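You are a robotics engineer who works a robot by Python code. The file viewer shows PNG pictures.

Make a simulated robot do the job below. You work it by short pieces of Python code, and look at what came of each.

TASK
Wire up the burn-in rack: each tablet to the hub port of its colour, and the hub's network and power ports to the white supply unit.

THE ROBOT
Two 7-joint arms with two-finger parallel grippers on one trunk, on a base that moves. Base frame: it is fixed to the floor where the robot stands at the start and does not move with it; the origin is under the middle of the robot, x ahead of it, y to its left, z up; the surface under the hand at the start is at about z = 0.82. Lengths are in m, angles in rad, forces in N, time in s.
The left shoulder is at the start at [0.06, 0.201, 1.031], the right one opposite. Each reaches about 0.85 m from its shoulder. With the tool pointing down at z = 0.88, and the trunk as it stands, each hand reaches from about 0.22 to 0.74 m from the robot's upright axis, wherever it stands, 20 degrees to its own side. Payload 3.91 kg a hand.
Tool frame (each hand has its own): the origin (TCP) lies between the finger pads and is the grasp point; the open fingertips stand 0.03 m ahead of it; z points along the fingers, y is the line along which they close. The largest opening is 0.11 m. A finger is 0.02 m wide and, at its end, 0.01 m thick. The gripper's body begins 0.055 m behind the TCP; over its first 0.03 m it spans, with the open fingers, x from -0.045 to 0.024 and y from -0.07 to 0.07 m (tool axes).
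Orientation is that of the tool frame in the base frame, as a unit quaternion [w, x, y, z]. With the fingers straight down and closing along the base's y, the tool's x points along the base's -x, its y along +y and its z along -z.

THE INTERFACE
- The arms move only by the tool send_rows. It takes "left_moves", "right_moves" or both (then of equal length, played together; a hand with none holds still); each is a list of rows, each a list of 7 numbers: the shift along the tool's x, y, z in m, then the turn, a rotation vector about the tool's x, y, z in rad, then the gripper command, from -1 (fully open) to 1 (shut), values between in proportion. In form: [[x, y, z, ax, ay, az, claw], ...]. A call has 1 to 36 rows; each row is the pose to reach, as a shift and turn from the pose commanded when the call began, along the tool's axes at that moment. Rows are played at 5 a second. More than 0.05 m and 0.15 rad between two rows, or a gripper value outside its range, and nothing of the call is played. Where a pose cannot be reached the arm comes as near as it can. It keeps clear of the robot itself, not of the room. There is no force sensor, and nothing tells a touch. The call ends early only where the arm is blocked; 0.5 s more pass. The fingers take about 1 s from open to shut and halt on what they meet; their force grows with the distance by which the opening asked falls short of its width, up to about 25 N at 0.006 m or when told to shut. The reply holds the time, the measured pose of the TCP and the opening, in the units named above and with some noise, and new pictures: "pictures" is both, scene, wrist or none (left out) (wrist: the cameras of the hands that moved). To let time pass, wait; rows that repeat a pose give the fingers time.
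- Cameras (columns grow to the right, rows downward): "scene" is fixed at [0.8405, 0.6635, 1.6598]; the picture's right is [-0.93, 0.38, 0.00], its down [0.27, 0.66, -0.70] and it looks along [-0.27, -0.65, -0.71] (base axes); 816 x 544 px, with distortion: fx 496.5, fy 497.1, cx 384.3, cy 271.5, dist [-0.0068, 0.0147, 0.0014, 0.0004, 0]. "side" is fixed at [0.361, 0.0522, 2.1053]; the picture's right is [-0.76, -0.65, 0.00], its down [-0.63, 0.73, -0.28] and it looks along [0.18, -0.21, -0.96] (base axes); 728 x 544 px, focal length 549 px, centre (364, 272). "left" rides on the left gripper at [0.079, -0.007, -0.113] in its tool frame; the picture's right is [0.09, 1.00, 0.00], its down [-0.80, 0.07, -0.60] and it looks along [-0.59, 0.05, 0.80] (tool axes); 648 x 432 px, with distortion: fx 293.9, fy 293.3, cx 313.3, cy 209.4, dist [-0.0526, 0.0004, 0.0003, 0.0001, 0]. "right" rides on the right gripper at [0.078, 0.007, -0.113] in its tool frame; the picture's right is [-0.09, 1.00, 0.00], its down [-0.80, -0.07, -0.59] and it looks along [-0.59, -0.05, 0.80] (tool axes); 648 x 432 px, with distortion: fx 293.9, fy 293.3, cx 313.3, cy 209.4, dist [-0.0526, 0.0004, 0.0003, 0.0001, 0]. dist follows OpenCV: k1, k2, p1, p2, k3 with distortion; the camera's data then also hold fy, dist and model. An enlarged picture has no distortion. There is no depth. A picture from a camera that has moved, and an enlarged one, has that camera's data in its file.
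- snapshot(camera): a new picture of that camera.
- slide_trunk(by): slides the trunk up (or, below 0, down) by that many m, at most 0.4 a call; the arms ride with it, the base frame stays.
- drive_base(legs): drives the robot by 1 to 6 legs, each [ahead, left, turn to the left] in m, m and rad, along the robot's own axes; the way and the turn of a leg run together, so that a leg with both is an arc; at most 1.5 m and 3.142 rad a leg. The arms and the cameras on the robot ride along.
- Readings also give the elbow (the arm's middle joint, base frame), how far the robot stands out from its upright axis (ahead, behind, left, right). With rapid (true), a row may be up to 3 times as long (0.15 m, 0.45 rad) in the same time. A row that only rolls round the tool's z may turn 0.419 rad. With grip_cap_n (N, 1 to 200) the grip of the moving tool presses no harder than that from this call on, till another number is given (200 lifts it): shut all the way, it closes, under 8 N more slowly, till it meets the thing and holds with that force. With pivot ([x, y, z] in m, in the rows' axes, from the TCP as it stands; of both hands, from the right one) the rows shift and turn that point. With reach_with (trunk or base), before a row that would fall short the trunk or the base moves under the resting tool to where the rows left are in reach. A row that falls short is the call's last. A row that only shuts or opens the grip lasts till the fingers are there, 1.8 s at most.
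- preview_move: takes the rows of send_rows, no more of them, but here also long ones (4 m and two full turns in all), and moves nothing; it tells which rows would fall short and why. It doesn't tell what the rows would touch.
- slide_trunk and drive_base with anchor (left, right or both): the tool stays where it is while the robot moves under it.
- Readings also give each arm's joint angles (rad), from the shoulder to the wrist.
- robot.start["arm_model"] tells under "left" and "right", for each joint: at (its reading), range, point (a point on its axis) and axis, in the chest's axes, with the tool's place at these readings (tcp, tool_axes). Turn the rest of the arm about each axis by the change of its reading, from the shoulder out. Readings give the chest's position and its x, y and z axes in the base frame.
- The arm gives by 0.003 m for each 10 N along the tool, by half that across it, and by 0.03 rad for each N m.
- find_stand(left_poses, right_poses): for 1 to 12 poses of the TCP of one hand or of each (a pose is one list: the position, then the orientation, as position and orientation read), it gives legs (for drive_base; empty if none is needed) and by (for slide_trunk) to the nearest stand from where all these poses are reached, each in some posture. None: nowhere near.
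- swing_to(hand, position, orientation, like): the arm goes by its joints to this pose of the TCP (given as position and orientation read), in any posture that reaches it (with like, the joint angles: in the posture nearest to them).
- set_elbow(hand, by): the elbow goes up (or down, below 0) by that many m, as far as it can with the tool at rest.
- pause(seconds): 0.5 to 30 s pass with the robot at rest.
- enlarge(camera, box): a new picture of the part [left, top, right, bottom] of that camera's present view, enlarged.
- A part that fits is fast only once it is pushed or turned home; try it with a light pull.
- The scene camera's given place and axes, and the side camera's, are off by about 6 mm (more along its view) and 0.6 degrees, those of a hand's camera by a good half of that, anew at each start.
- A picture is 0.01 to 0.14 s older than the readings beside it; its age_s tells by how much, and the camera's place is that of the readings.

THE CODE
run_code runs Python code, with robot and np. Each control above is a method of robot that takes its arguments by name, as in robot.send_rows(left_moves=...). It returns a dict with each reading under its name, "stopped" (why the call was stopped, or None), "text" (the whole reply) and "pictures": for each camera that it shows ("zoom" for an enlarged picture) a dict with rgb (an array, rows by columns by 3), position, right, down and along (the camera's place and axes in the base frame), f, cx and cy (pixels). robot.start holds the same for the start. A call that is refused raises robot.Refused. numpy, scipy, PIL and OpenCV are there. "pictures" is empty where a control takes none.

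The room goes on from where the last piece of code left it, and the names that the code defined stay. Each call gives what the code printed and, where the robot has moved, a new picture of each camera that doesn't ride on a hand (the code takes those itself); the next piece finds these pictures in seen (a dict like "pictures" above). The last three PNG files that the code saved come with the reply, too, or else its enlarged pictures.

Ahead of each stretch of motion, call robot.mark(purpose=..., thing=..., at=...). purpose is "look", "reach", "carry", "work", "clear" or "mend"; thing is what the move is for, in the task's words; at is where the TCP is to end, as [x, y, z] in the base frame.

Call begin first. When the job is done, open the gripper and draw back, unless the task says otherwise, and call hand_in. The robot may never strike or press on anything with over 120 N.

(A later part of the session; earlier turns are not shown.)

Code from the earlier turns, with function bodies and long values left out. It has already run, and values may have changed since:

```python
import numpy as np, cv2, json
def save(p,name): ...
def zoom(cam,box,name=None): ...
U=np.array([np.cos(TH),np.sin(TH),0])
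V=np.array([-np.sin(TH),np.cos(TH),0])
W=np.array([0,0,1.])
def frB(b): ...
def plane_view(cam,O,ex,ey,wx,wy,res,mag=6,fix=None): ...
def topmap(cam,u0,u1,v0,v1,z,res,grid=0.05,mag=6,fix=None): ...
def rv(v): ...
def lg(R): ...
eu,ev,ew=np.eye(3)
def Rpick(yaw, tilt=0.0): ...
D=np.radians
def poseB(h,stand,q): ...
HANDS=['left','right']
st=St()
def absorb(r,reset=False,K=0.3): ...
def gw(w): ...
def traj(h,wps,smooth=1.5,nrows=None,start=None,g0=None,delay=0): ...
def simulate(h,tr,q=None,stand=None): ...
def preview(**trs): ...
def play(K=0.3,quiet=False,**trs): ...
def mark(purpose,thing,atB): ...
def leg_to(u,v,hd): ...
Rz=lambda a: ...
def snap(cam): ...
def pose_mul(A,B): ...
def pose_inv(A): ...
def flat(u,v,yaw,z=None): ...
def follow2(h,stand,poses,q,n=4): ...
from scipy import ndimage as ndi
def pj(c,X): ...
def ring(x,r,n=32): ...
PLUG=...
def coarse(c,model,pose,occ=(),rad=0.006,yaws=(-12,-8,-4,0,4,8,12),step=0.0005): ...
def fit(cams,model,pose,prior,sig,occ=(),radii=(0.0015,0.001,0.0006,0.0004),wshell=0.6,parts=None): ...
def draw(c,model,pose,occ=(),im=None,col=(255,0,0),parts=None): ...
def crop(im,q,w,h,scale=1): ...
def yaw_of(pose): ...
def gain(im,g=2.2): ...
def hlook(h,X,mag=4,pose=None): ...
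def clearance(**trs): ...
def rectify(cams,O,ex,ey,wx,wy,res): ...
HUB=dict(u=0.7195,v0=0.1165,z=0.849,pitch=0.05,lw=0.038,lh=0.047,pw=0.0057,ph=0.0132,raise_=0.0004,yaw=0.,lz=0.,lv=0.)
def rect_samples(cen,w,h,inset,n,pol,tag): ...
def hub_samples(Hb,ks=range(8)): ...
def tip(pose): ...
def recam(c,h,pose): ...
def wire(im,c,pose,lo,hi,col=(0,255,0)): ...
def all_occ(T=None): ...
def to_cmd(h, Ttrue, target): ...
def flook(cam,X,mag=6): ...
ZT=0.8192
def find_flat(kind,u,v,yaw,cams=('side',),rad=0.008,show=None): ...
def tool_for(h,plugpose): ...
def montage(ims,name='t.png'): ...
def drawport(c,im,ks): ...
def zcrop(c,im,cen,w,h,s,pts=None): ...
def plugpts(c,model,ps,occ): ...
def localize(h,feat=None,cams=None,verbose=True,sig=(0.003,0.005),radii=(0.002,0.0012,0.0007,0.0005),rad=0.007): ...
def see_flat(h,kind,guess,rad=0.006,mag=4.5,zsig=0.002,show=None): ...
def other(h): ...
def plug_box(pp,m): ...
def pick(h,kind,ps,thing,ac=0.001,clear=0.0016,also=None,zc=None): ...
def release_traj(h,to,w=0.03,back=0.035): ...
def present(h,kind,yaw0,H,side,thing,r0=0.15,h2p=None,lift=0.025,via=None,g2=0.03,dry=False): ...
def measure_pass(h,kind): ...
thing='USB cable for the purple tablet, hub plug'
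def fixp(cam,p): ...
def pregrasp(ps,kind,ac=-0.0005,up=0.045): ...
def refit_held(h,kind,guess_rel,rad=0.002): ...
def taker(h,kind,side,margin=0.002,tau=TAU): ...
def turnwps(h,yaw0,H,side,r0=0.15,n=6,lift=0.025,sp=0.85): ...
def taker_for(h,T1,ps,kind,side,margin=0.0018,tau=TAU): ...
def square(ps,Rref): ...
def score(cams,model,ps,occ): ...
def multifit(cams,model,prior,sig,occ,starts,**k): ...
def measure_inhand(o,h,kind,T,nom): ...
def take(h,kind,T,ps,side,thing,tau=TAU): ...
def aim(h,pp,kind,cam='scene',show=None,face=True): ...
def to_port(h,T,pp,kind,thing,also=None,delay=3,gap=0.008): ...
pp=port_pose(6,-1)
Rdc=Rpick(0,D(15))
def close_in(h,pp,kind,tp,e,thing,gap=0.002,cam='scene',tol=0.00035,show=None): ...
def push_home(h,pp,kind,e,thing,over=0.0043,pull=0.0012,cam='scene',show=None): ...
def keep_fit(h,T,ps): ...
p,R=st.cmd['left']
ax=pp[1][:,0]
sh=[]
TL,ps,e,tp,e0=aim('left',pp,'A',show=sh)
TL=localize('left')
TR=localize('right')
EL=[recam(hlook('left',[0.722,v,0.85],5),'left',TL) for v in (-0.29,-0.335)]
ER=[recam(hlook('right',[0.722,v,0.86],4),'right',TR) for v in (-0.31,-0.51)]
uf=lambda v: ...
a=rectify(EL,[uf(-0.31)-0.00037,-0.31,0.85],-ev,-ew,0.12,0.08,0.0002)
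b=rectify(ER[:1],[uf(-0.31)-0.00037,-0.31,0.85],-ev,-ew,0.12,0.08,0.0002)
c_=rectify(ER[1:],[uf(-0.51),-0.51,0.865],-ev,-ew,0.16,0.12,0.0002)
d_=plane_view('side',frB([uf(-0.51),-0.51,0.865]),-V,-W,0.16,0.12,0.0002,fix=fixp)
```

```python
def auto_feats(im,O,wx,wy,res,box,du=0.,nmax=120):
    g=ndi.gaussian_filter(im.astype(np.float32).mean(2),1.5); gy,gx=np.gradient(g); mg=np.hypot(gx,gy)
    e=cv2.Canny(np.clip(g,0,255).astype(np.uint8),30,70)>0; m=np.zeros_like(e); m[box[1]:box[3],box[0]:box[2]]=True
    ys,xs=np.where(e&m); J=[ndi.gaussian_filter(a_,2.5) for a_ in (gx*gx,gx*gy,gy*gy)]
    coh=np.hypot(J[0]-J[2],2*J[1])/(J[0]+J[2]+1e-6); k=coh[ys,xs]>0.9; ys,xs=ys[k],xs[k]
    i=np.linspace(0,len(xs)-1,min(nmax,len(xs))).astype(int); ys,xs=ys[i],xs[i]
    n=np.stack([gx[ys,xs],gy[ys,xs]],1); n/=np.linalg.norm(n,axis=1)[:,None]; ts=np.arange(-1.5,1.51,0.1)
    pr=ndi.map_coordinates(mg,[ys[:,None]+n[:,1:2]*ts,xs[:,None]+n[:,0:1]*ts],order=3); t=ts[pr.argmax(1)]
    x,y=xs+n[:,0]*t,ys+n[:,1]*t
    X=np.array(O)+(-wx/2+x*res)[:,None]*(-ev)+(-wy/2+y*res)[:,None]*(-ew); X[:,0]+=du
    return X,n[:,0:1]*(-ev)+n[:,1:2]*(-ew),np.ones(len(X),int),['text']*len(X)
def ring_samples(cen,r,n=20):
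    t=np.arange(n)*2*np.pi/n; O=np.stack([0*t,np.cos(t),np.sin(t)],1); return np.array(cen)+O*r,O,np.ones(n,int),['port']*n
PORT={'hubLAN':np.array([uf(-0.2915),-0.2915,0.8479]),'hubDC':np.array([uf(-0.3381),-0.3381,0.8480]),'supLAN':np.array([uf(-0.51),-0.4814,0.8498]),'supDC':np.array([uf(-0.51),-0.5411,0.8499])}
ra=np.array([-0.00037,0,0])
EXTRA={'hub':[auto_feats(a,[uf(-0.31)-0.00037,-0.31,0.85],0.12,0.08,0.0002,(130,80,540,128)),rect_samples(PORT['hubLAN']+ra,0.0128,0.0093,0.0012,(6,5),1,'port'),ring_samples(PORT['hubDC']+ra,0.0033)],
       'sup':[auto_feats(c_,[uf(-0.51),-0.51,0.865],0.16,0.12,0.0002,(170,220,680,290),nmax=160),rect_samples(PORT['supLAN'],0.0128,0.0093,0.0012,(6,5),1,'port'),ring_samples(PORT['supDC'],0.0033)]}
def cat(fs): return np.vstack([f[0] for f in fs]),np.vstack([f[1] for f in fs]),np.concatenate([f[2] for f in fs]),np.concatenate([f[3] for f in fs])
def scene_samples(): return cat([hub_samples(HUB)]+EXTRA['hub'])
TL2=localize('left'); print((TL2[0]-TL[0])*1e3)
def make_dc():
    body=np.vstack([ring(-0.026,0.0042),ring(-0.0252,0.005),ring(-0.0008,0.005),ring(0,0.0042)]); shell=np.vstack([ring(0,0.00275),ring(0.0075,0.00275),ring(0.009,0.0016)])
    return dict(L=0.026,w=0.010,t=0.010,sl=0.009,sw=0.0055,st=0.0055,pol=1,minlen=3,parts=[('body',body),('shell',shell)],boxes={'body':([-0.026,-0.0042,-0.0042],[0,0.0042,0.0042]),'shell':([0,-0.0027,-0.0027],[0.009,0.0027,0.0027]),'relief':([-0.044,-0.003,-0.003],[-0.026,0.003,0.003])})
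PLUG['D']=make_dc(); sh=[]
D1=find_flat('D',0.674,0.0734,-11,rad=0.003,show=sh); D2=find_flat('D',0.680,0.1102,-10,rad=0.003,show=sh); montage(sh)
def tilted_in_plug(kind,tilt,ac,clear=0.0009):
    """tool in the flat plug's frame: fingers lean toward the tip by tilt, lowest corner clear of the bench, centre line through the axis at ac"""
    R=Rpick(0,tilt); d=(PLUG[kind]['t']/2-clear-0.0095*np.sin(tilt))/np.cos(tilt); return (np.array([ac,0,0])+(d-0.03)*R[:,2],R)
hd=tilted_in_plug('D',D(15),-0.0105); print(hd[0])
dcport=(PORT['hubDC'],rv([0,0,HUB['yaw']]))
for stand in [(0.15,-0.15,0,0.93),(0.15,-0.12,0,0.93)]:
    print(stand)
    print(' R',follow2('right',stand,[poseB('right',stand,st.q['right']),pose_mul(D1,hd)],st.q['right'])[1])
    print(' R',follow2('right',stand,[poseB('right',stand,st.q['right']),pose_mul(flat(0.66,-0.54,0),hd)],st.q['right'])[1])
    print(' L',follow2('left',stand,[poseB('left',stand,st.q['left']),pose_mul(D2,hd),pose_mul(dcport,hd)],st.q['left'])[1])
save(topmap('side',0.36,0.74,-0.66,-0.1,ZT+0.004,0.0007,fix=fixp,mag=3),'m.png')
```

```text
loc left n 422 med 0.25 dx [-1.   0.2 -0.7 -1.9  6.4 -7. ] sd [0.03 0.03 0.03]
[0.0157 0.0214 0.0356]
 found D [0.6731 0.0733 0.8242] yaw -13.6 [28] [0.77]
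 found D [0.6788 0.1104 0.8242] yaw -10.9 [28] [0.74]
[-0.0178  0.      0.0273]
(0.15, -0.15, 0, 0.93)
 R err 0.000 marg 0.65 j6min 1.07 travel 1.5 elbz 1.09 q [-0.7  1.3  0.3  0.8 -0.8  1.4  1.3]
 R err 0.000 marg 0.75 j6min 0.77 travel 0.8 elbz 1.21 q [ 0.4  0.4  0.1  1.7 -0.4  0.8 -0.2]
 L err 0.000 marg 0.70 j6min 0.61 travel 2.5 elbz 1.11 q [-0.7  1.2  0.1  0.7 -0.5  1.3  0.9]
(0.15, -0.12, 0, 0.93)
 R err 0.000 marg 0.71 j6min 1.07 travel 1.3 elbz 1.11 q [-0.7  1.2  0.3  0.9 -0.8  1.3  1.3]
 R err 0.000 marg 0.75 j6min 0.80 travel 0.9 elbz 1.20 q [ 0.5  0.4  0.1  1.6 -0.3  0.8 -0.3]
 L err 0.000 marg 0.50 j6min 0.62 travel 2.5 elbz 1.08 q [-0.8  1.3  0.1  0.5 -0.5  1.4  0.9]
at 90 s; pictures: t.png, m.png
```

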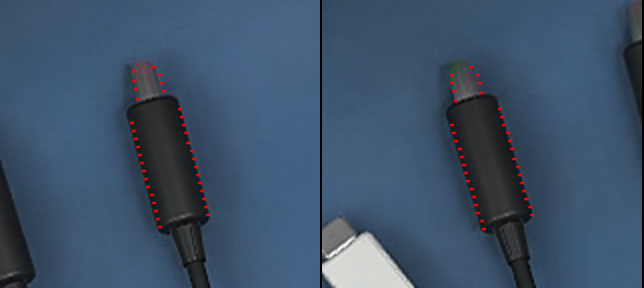

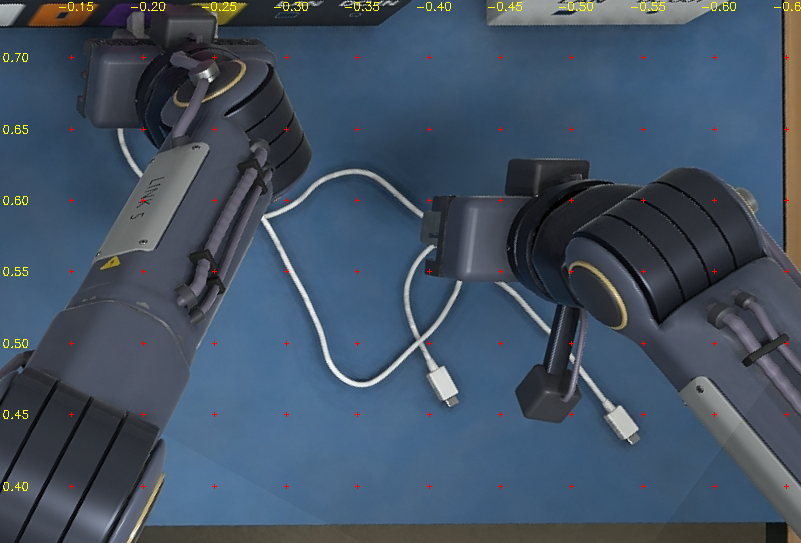

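```python
def drive(u,v,hd=0.):
    s0=st.stand; leg=leg_to(u,v,hd); r=robot.drive_base(legs=[leg])
    if r['stopped']: print('STOPPED',r['stopped'])
    old=dict(st.cmd); absorb(r,K=0); s1=st.stand; Rr=rv([0,0,s1[2]-s0[2]])
    for h in HANDS:
        p=np.array([s1[0],s1[1],0])+Rr@(old[h][0]-np.array([s0[0],s0[1],0])); R=Rr@old[h][1]
        st.cmd[h]=(p+0.4*(st.meas[h][0]-p),rv(0.25*lg(st.meas[h][1]@R.T))@R)
    print('stand',np.round(s1,4),{h:np.round((st.meas[h][0]-st.cmd[h][0])*1e3,1) for h in HANDS})
shift=np.array([0.15-st.stand[0],-0.15-st.stand[1],0])
mark('clear',thing,st.cmd['left'][0]-st.cmd['left'][1][:,2]*0.05)
p,R=st.cmd['left']; play(K=0,quiet=True,left=[(p,R,gw(0.024))])
PD1=pose_mul(flat(D1[0][0],D1[0][1],D(-11.5),ZT+0.005),hd); PD2=pose_mul(flat(D2[0][0],D2[0][1],D(-10),ZT+0.005),hd)
trL=traj('left',[(p-R[:,2]*0.04,R,None,0.8),(np.array([0.62,-0.1,0.94]),R),(np.array([0.62,0.27,0.93])-shift,PD2[1])])
trR=traj('right',[(np.array([0.60,-0.2,0.95]),st.cmd['right'][1]),(PD1[0]+[0,0,0.05]-shift,PD1[1])],delay=4)
cl=clearance(left=trL,right=trR); print(simulate('left',trL),simulate('right',trR),cl); pv=preview(left=trL,right=trR); print(pv); assert 'every' in pv and cl.get('hands',(1,))[0]>0.02
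thing='power cable'
mark('reach',thing,PD1[0]); play(K=0.15,left=trL,right=trR)
drive(0.15,-0.15)
sh=[]; TR=localize('right'); D1=see_flat('right','D',flat(D1[0][0],D1[0][1],D(-11.5),ZT+0.005),show=sh,rad=0.005,mag=5); montage(sh+[snap('right')['rgb']])
```

```text
{'rows': 13, 'err': np.float64(0.0), 'margin': np.float64(0.75), 'dq': np.float64(0.21), 'q': array([ 0.17,  0.26, -0.27,  1.53, -0.11,  1.01, -0.6 ])} {'rows': 16, 'err': np.float64(0.0), 'margin': np.float64(0.56), 'dq': np.float64(0.19), 'q': array([-0.77,  1.25,  0.31,  0.67, -0.75,  1.45,  1.23])} {'l:table': (0.0264, 0), 'l:hub': (0.0066, 0), 'l:tablets': (0.0209, 0)}
every row is in reach
t=95.1 left at [0.6106 0.2055 0.9295] err mm [ 0.5 -1.6 -0.5] mrad [-3.1  3.4  0.7] w 0.0240 q [ 0.17  0.25 -0.26  1.53 -0.12  1.01 -0.58]
t=95.1 right at [0.647  0.0144 0.9   ] err mm [ 1.2  0.4 -1.5] mrad [2.1 3.1 2.6] w 0.0239 q [-0.78  1.24  0.28  0.68 -0.72  1.44  1.22]
stand [ 0.1489 -0.1476  0.0011  0.9309] {'left': array([ 1. , -1.6, -0.7]), 'right': array([ 1.2, -0.1, -0.1])}
 loc right n 274 med 0.24 dx [ 0.5 -0.9 -0.2  1.4  1.2  3.8] sd [0.13 0.04 0.12]
 seen D [0.6696 0.075  0.8311] yaw -13.1 tilt [0.4 0.1] [97] [0.21] z over table 0.0119
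at 96 s; pictures: scene, side, t.png
```

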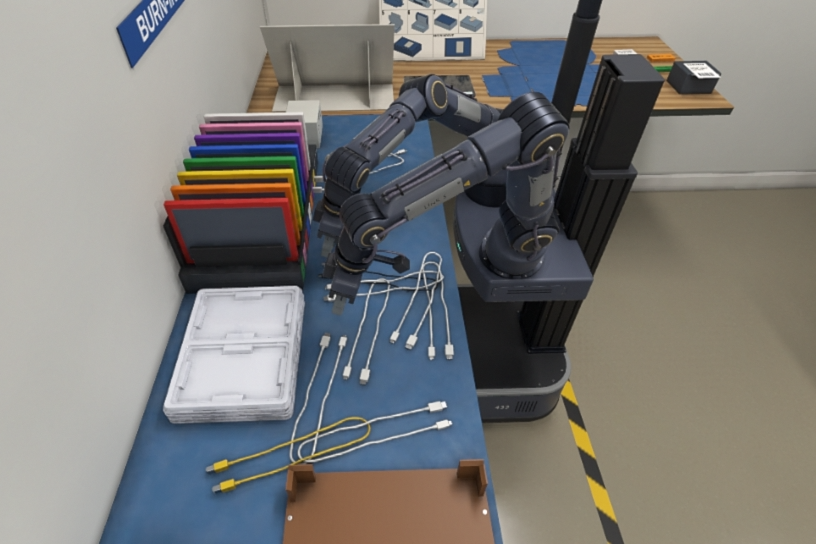

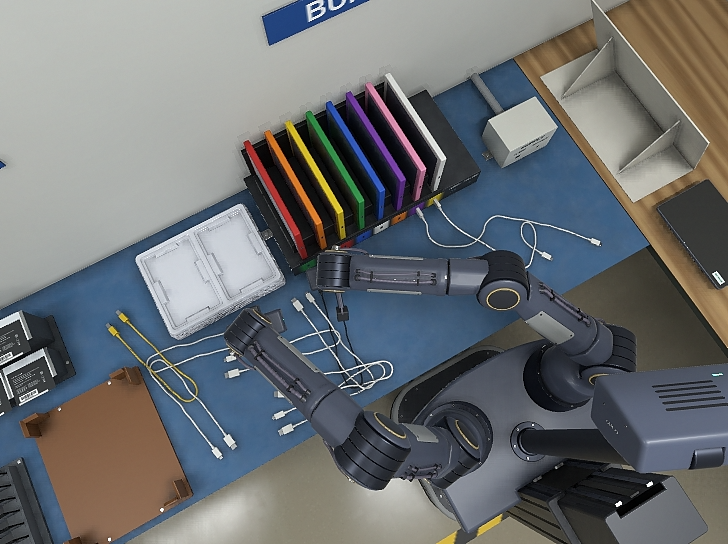

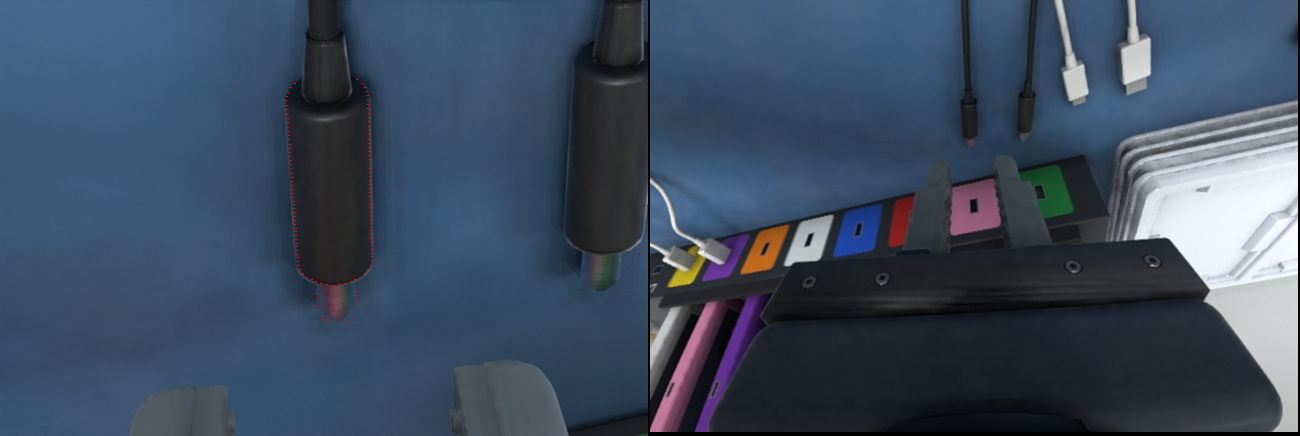

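```python
def make_dc(L=0.026,r=0.005,sl=0.009,ch=0.0008):
    body=np.vstack([ring(-L,r-ch),ring(-L+ch*0.3,r-ch*0.3),ring(-L+ch,r),ring(-ch,r),ring(-ch*0.3,r-ch*0.3),ring(0,r-ch)]); shell=np.vstack([ring(0,0.00275),ring(sl-0.0015,0.00275),ring(sl,0.0016)])
    return dict(L=L,w=2*r,t=2*r,sl=sl,sw=0.0055,st=0.0055,pol=1,minlen=3,parts=[('body',body),('shell',shell)],boxes={'body':([-L,-0.85*r,-0.85*r],[0,0.85*r,0.85*r]),'shell':([0,-0.0027,-0.0027],[sl,0.0027,0.0027]),'relief':([-L-0.018,-0.003,-0.003],[-L,0.003,0.003])})
c=recam(hlook('right',D1[0]-D1[1][:,0]*0.008,6),'right',TR); occ=all_occ(); out=[]
for L in (0.026,0.0265,0.027,0.028):
  for r in (0.005,0.0051,0.00525):
    m=make_dc(L,r); g=flat(0.6735,0.0738,D(-13),0.82+r); g=coarse(c,m,g,occ,rad=0.003,yaws=(0,))
    ps,info=fit([c],m,g,g,[0.003,0.003,1e-4,0.01,0.01,0.1],occ,parts=['body']); out.append((score([c],m,ps,occ),L,r,ps,info)); print(L,r,round(out[-1][0],2),ps[0],info['n'],info['med'])
b=max(out,key=lambda t:t[0]); m=make_dc(b[1],b[2])
montage([zcrop(c,gain(c['rgb'],2),pj(c,b[3][0]-b[3][1][:,0]*0.008)[0],200,400,2,[(plugpts(c,m,b[3],occ),(255,0,0))])])
```

```text
0.026 0.005 0.97 [0.6743 0.073  0.825 ] [63] [0.24]
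0.026 0.0051 1.04 [0.6742 0.0734 0.8252] [97] [1.07]
0.026 0.00525 1.55 [0.6739 0.0733 0.8253] [104] [0.26]
0.0265 0.005 1.04 [0.6742 0.073  0.825 ] [69] [0.25]
0.0265 0.0051 1.24 [0.6742 0.0734 0.8252] [104] [0.97]
0.0265 0.00525 1.57 [0.674  0.0733 0.8252] [106] [0.18]
0.027 0.005 1.05 [0.6743 0.073  0.825 ] [70] [0.24]
0.027 0.0051 1.12 [0.6743 0.0733 0.8251] [106] [1.01]
0.027 0.00525 1.45 [0.674  0.0733 0.8252] [106] [0.18]
0.028 0.005 0.96 [0.6743 0.073  0.825 ] [71] [0.23]
0.028 0.0051 1.05 [0.6742 0.0733 0.8251] [103] [0.97]
0.028 0.00525 1.38 [0.674  0.0733 0.8253] [103] [0.17]
at 96 s; pictures: t.png
```

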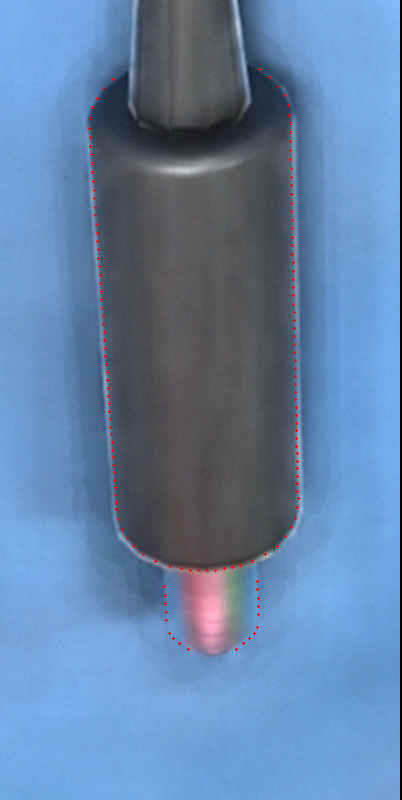

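```python
PLUG['D']=make_dc(0.0265,0.00525); ZH=0.820   # bench height in the hub's frame
def pick_tilted(h,kind,ps,T,hd,thing,also=None,zc=None):
    m=PLUG[kind]; PLW=(np.r_[ps[0][:2],zc or ZH+m['t']/2],rv([0,0,D(yaw_of(ps))])); pk=to_cmd(h,T,pose_mul(PLW,hd)); pk=(pk[0]-[0,0,0.0004],pk[1])
    trs={h:traj(h,[(pk[0]+[0,0,0.02],pk[1],None,0.6),(pk[0],pk[1],None,0.3)])}
    if also: trs[other(h)]=also
    cl=clearance(**trs); print(' ',cl); assert min(v[0] for k,v in cl.items() if 'table' not in k or k[0]!=h[0])>0.004 if len(cl)>1 else True
    mark('reach',thing,pk[0]); play(K=0,quiet=True,**trs)
    nom=pose_inv(hd); g=pose_mul(st.cmd[h],nom); occ=all_occ(); c=hlook(h,g[0]-g[1][:,0]*0.008,5.5)
    g2=coarse(c,m,g,occ,rad=0.003,yaws=(0,)); p2,info=fit([c],m,g2,g,[0.002,0.002,0.0005,0.02,0.02,0.05],occ,parts=['body'] if kind=='D' else None)
    d=pose_mul(pose_inv(g),p2)[0]; print('  before closing, off by',np.round(d*1e3,1),info['n'],info['med'])
    if abs(d[0])>0.0025 or abs(d[1])>0.003: montage([draw(c,m,p2,occ)]); raise RuntimeError('plug not where expected')
    p,R=st.cmd[h]; play(K=0,quiet=True,**{h:[(p,R,1.0)]})
    rel=pose_mul(pose_inv(st.cmd[h]),p2)[0]; st.held[h]=(np.array([rel[0],0,rel[2]]),nom[1]); print('  width',st.w[h],'held',st.held[h][0]*1e3)
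    g=pose_mul(st.cmd[h],st.held[h]); c=hlook(h,g[0]-g[1][:,0]*0.008,5.5); return crop(draw(c,m,g,all_occ()),[324,216],360,432)
hd=tilted_in_plug('D',D(15),-0.0135); st.held={}
im=pick_tilted('right','D',b[3],TR,hd,thing)
p,R=st.cmd['right']
trR=traj('right',[(p+[-0.003,0,0.015],R,None,0.3),(np.array([0.64,-0.02,0.875]),Rdc,None,0.5),(np.array([0.635,-0.09,0.885]),Rdc,None,0.5)])
PD2=pose_mul(flat(D2[0][0],D2[0][1],D(-10),ZT+0.005),hd)
trL=traj('left',[(PD2[0]+[0,0,0.048],PD2[1],None,0.7)],delay=6)
cl=clearance(left=trL,right=trR); print(cl); assert cl.get('hands',(1,))[0]>0.015
mark('carry',thing,trR[-1][0]); play(K=0.1,left=trL,right=trR)
sh=[im]; TL=localize('left'); m=PLUG['D']; occ=all_occ(); c=recam(hlook('left',D2[0]-D2[1][:,0]*0.008,4.5),'left',TL)
g=coarse(c,m,flat(D2[0][0],D2[0][1],D(-10),ZH+0.00525),occ,rad=0.008); D2,info=fit([c],m,g,g,[0.003,0.003,2e-4,0.01,0.01,0.1],occ,parts=['body']); print(D2[0],yaw_of(D2),info)
g=pose_mul(st.cmd['right'],st.held['right']); c2=hlook('right',g[0]-g[1][:,0]*0.008,5.5)
montage([im,crop(draw(c2,m,g,occ),[324,216],360,432),draw(c,m,D2,occ)])
```

```text
{'r:table': (0.0011, 4)}
  before closing, off by [ 0.1 -0.   0. ] [96] [0.14]
  width 0.0098 held [-13.1236   0.      31.5579]
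{'r:table': (0.0052, 0)}
t=102.2 left at [0.6601 0.1126 0.9015] err mm [ 1.8 -1.4  2.2] mrad [-3.1  3.4  0.7] w 0.0240 q [-0.14  0.36 -0.2   1.66 -0.28  0.87 -0.11]
t=102.2 right at [ 0.6366 -0.0915  0.8835] err mm [ 1.6 -1.5 -1.5] mrad [-2.4  6.6  2.5] w 0.0097 q [-0.47  0.77  0.3   1.48 -0.75  1.07  1.07]
 loc left n 373 med 0.24 dx [-0.  -0.5  1.7 -4.9  5.3 -0.7] sd [0.15 0.05 0.15]
[0.6739 0.1129 0.8253] -15.964040937180364 {'n': [33], 'med': [0.47], 'sd': array([ 0.23,  0.13,  0.2 , 10.  ,  9.98,  9.61])}
at 102 s; pictures: scene, side, t.png
```

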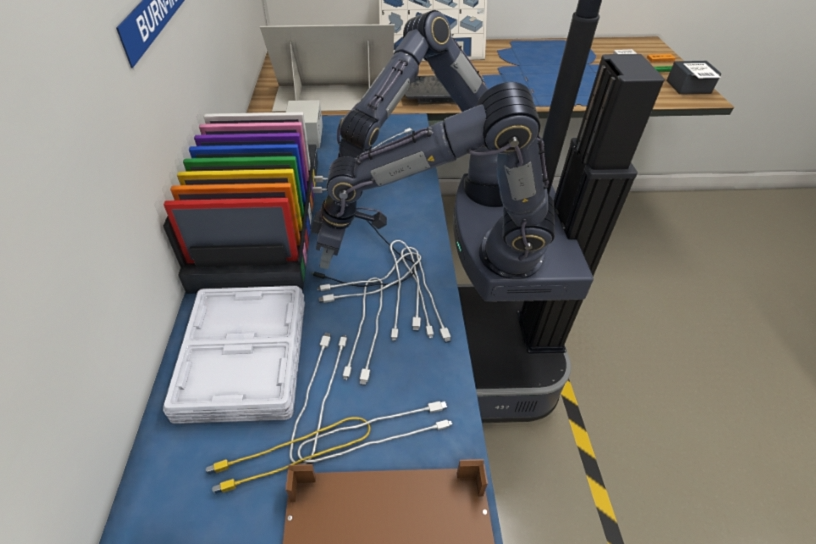

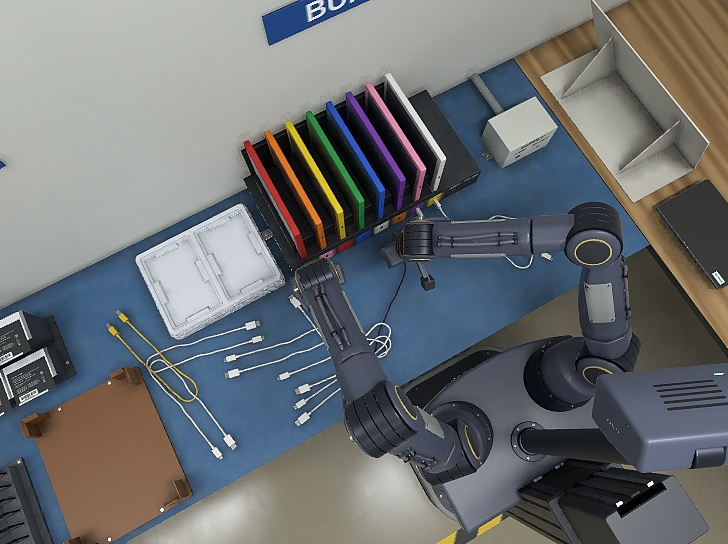

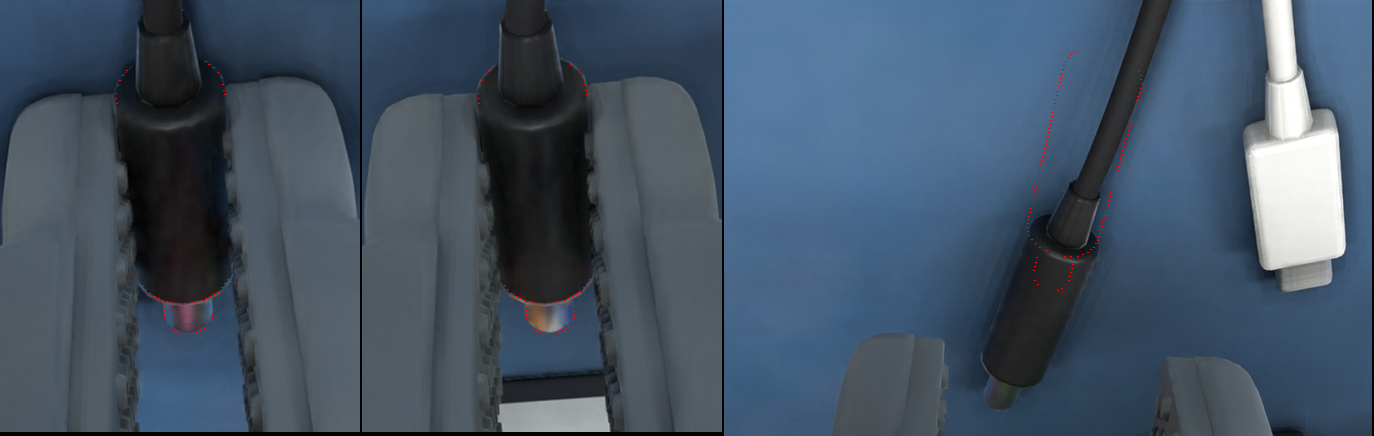

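```python
a=flook('scene',[0.47,0.07,0.83],6)['rgb']
b_=topmap('scene',0.36,0.73,-0.12,0.42,ZT+0.006,0.0006,fix=fixp,mag=4)
montage([a],'t1.png'); montage([b_],'t2.png')
montage([np.rot90(zoom('right',[200,0,648,300])['rgb'],2),np.rot90(zoom('left',[100,0,548,300])['rgb'],2)])
```

```text
at 102 s; pictures: t1.png, t2.png, t.png
```

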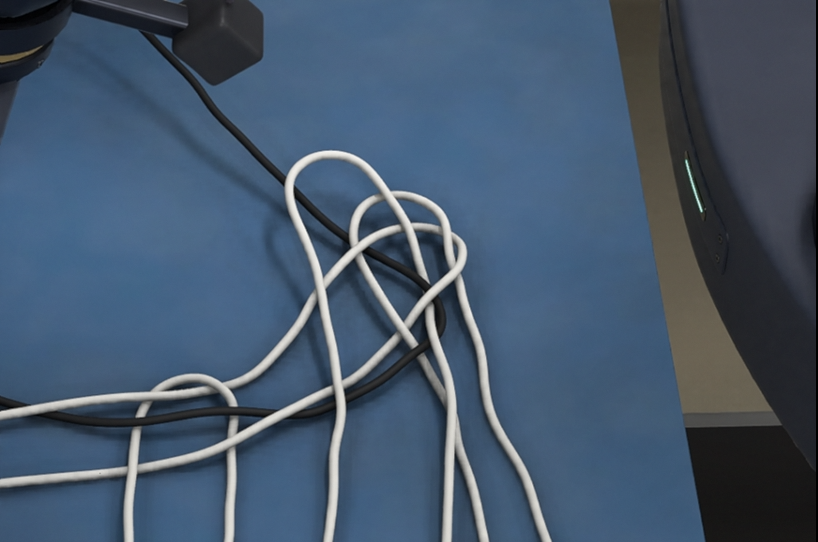

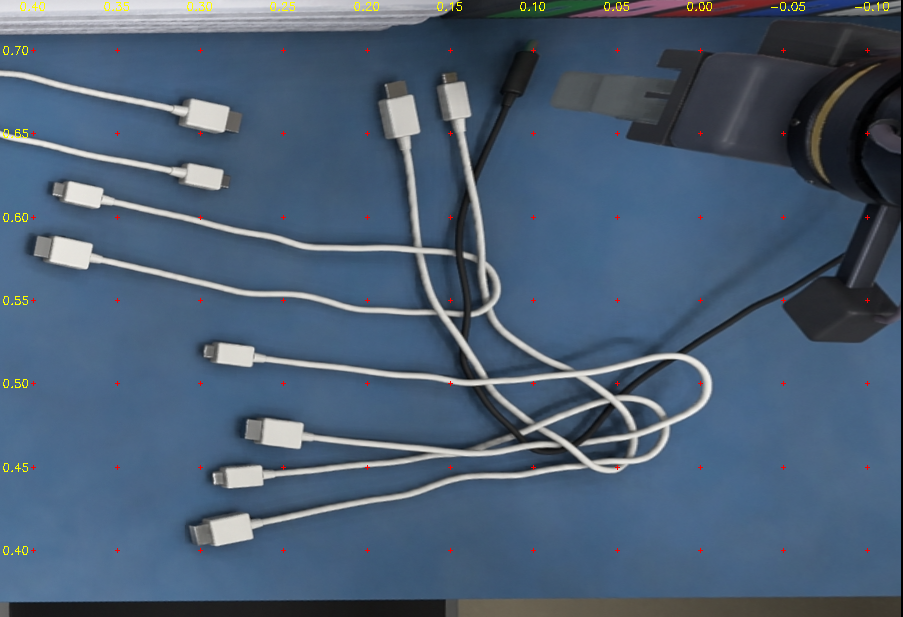

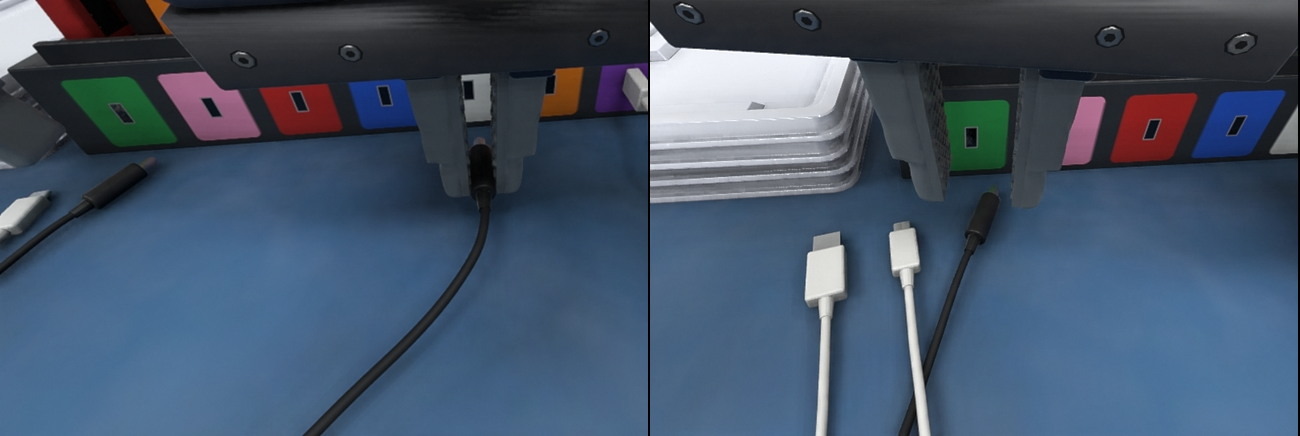

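```python
c=flook('scene',[0.465,0.06,0.83],6); 
a=cv2.resize(c['rgb'][140:440,240:540],None,fx=3.2,fy=3.2,interpolation=cv2.INTER_CUBIC)
c2=flook('side',[0.465,0.06,0.83],6); q=pj(c2,[0.465,0.05,0.83])[0]
montage([a,crop(c2['rgb'],q,260,300,3)])
```

```text
at 102 s; pictures: t.png
```

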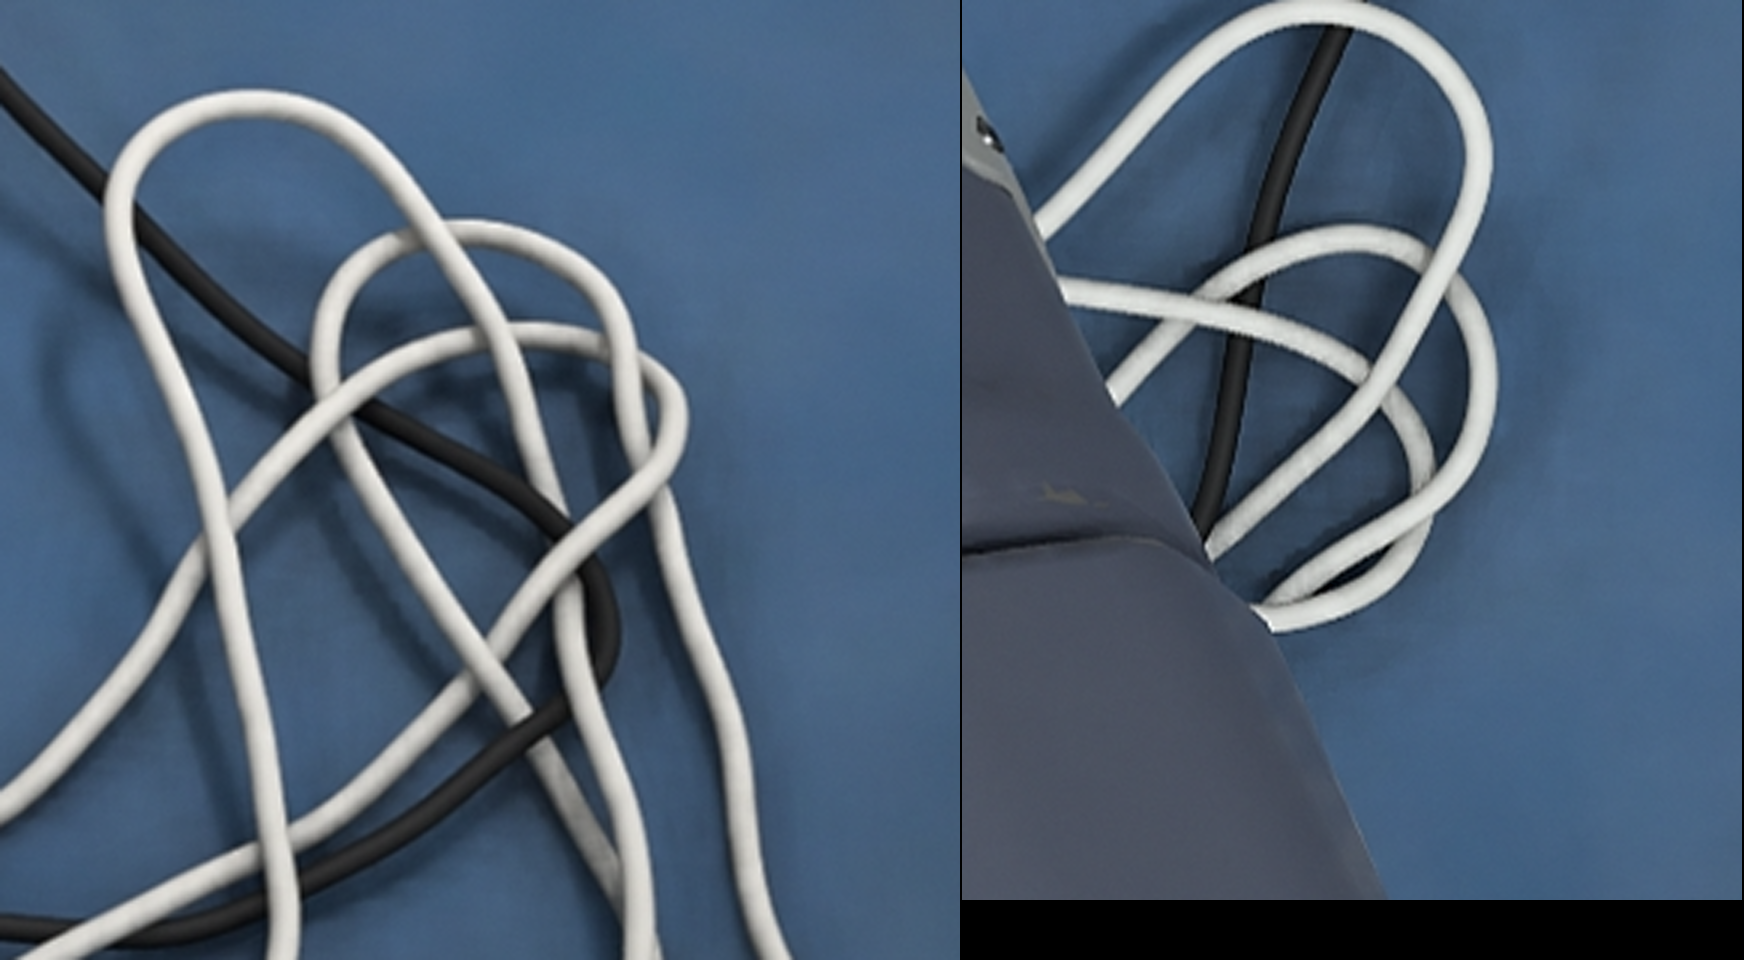

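```python
Rh=Rpick(D(-90)); PH=np.array([0.449,0.172,ZH+0.03])
trL=traj('left',[(np.array([0.56,0.15,0.915]),Rpick(D(-50),D(7)),gw(0.042)),(PH+[0,0,0.035],Rh,gw(0.042),0.8)])
print(simulate('left',trL),clearance(left=trL))
mark('mend','white cables tangled with the power cable',PH); play(K=0.3,left=trL)
c=hlook('left',PH-[0,0.01,0.03],2.2); im=c['rgb'].copy()
for s_ in (-1,1):
    y=sorted([s_*0.021,s_*0.031]); wire(im,c,(PH,Rh),[-0.01,y[0],0.0299],[0.01,y[1],0.03])
montage([im,flook('scene',[0.47,0.12,0.83],5)['rgb']])
```

```text
{'rows': 14, 'err': np.float64(0.0), 'margin': np.float64(0.51), 'dq': np.float64(0.15), 'q': array([ 0.09, -0.08, -0.14,  2.15, -0.41,  1.03, -1.59])} {}
t=105.5 left at [0.4503 0.1704 0.8855] err mm [ 1.3 -1.6  0.5] mrad [-6.7 -2.7  1. ] w 0.0422 q [ 0.08 -0.09 -0.14  2.14 -0.41  1.04 -1.59]
at 105 s; pictures: scene, side, t.png
```

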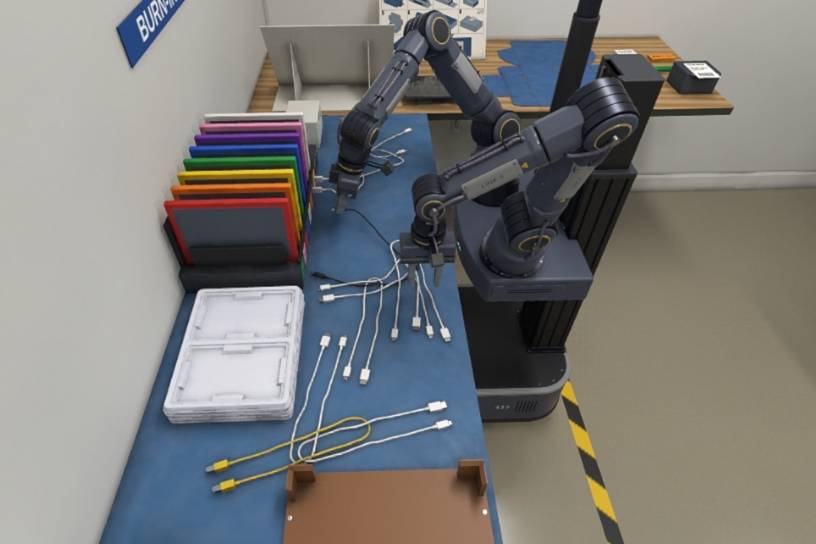

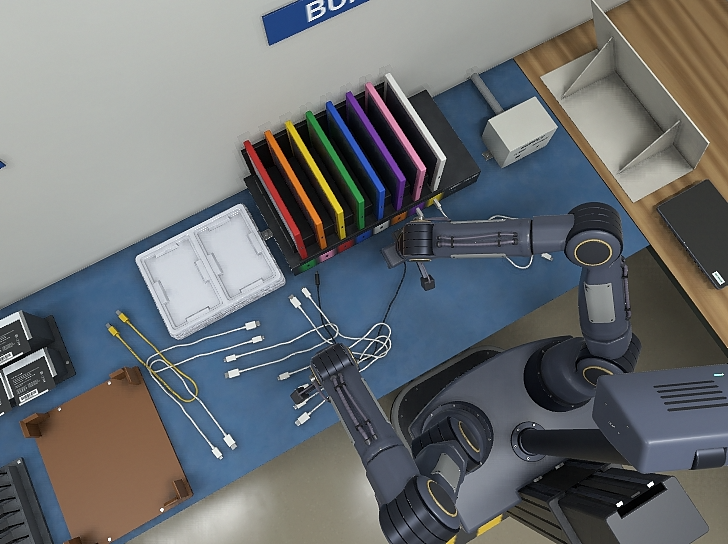

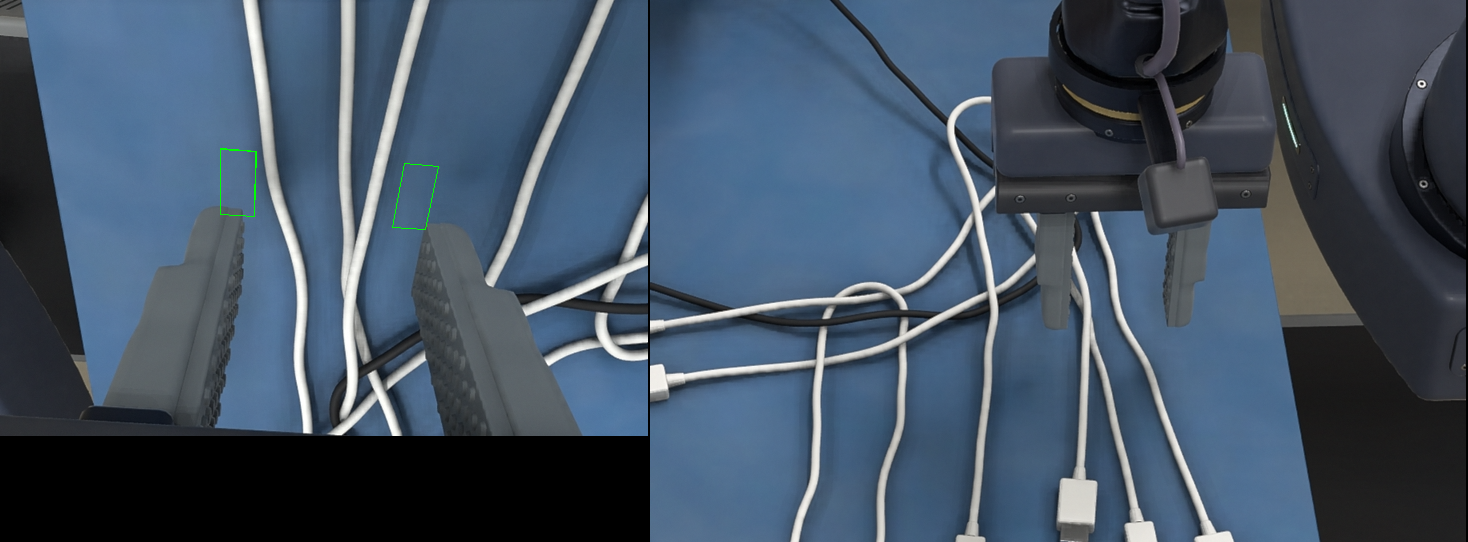

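```python
PH=np.array([0.447,0.172,ZH+0.03-0.0008])
play(K=0,left=traj('left',[(PH,Rh,None,0.35)],smooth=1))
play(K=0,left=[(PH,Rh,1.0)])
def plugwp(h,u,v,z,yaw,sp=0.5,pitch=0.):
    w=tool_for(h,(np.array([u,v,z]),Rz(yaw)@rv([0,D(pitch),0]))); return (w[0],w[1],None,sp)
print(pose_mul(st.cmd['right'],st.held['right'])[0])
trR=traj('right',[plugwp('right',0.60,-0.14,0.858,-40,0.6),plugwp('right',0.55,-0.22,0.855,-75,0.5),plugwp('right',0.545,-0.25,0.855,-80,0.3)])
print(simulate('right',trR),clearance(right=trR))
mark('mend','power cable',trR[-1][0]); play(K=0,right=trR)
def heldview(h,kind,mag=5):
    g=pose_mul(st.cmd[h],st.held[h]); c=hlook(h,g[0]-g[1][:,0]*0.008,mag); return crop(draw(c,PLUG[kind],g,all_occ()),[324,216],300,432)
montage([heldview('right','D'),flook('scene',[0.53,0.05,0.83],4)['rgb']])
```

```text
t=106.8 left at [0.4474 0.1714 0.8507] err mm [ 0.4 -0.6  1.5] mrad [2.8 0.5 1. ] w 0.0420 q [ 0.11 -0.02 -0.17  2.21 -0.44  0.9  -1.58]
t=107.9 left at [0.4472 0.1706 0.8493] err mm [ 0.2 -1.4  0.1] mrad [-1.6  1.1 -3.5] w 0.0049 q [ 0.11 -0.02 -0.17  2.21 -0.44  0.9  -1.59]
[ 0.6564 -0.0905  0.8573]
{'rows': 22, 'err': np.float64(0.0), 'margin': np.float64(0.72), 'dq': np.float64(0.08), 'q': array([-0.6 ,  0.5 , -0.03,  1.84, -0.56,  1.18,  2.28])} {}
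t=112.8 right at [ 0.5436 -0.2307  0.8832] err mm [ 2.2 -1.2  1.1] mrad [2.2 2.1 4.7] w 0.0097 q [-0.6   0.5  -0.03  1.83 -0.55  1.19  2.27]
at 113 s; pictures: scene, side, t.png
```

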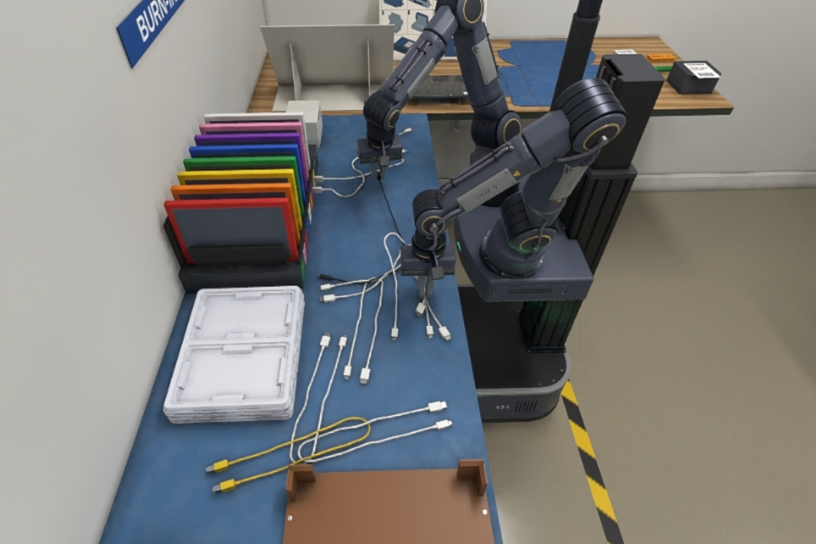

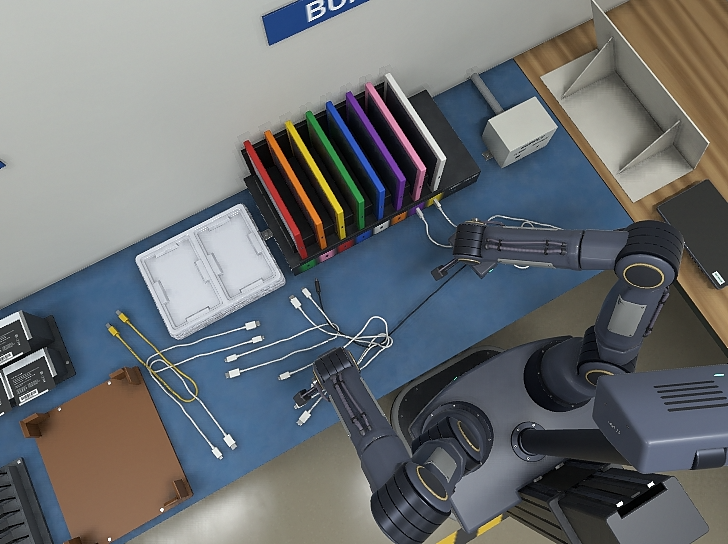

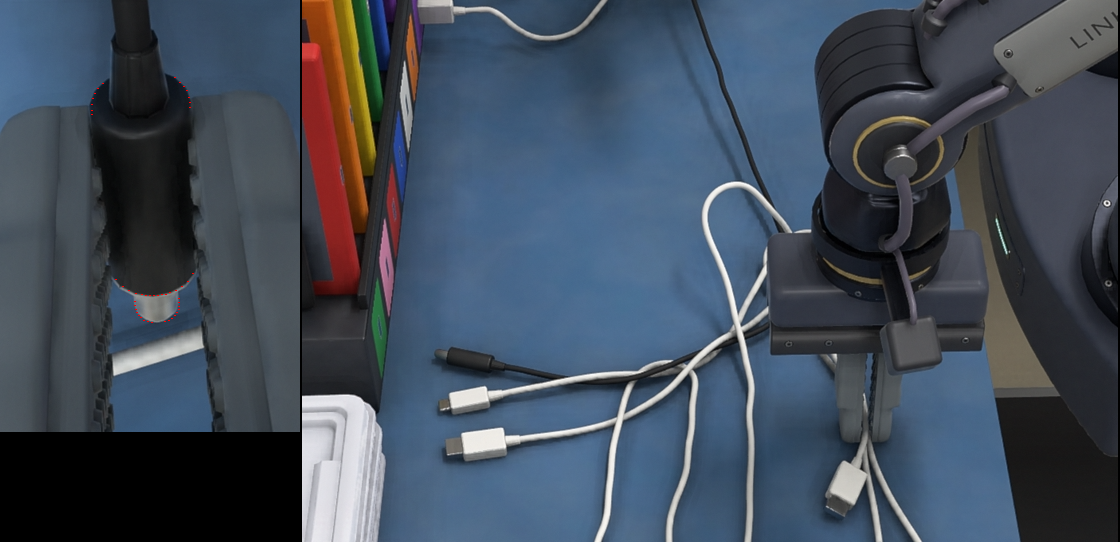

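```python
trR=traj('right',[plugwp('right',0.55,-0.35,0.858,-80,0.3)])
play(K=0,right=trR); print(st.w)
montage([heldview('right','D'),flook('side',[0.52,0.07,0.83],4.5)['rgb'],flook('scene',[0.53,0.07,0.83],5)['rgb'][:,100:700]])
```

```text
t=115.9 right at [ 0.547  -0.3297  0.8828] err mm [ 0.6 -0.2 -2.3] mrad [ 3.9 -4.6 -4.5] w 0.0097 q [-0.45  0.34 -0.12  1.94 -0.62  1.12  2.08]
{'left': 0.0049, 'right': 0.0097}
at 116 s; pictures: scene, side, t.png
```

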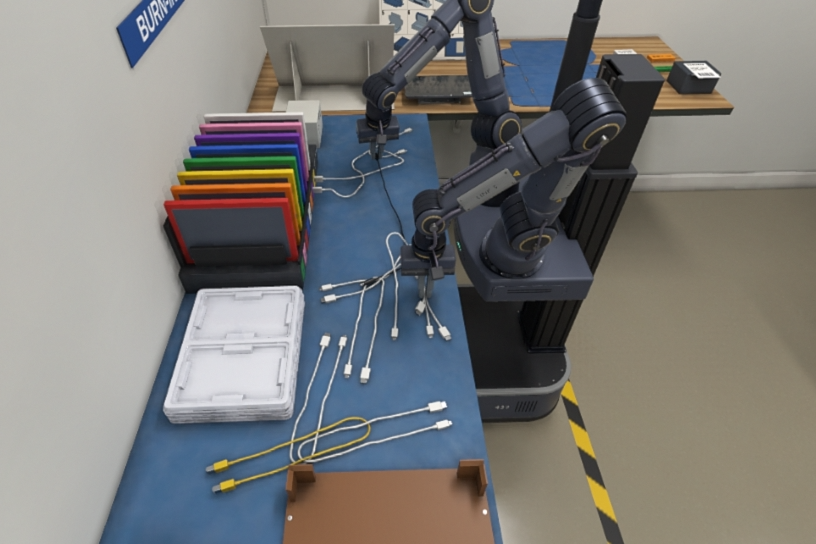

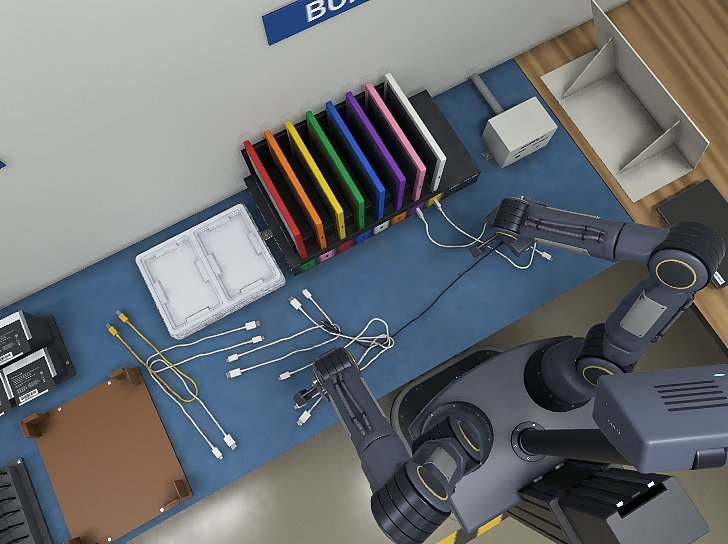

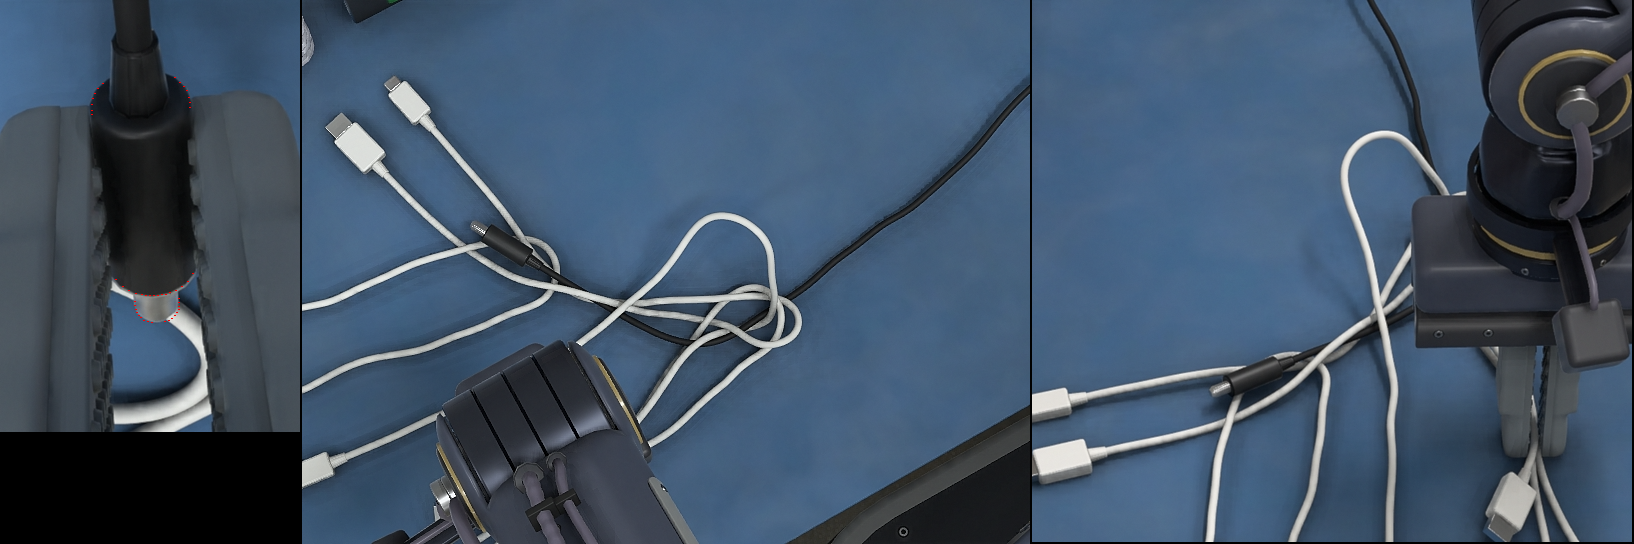

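```python
trR=traj('right',[plugwp('right',0.56,-0.47,0.86,-80,0.3)])
play(K=0,right=trR); print(st.w)
montage([heldview('right','D'),flook('side',[0.50,0.05,0.83],4.5)['rgb']])
```

```text
t=118.8 right at [ 0.5575 -0.4496  0.8867] err mm [ 1.1 -0.2 -0.4] mrad [ 5.6 -5.6 -4.3] w 0.0097 q [-0.23  0.23 -0.24  1.92 -0.65  1.04  1.74]
{'left': 0.0049, 'right': 0.0097}
at 119 s; pictures: scene, side, t.png
```

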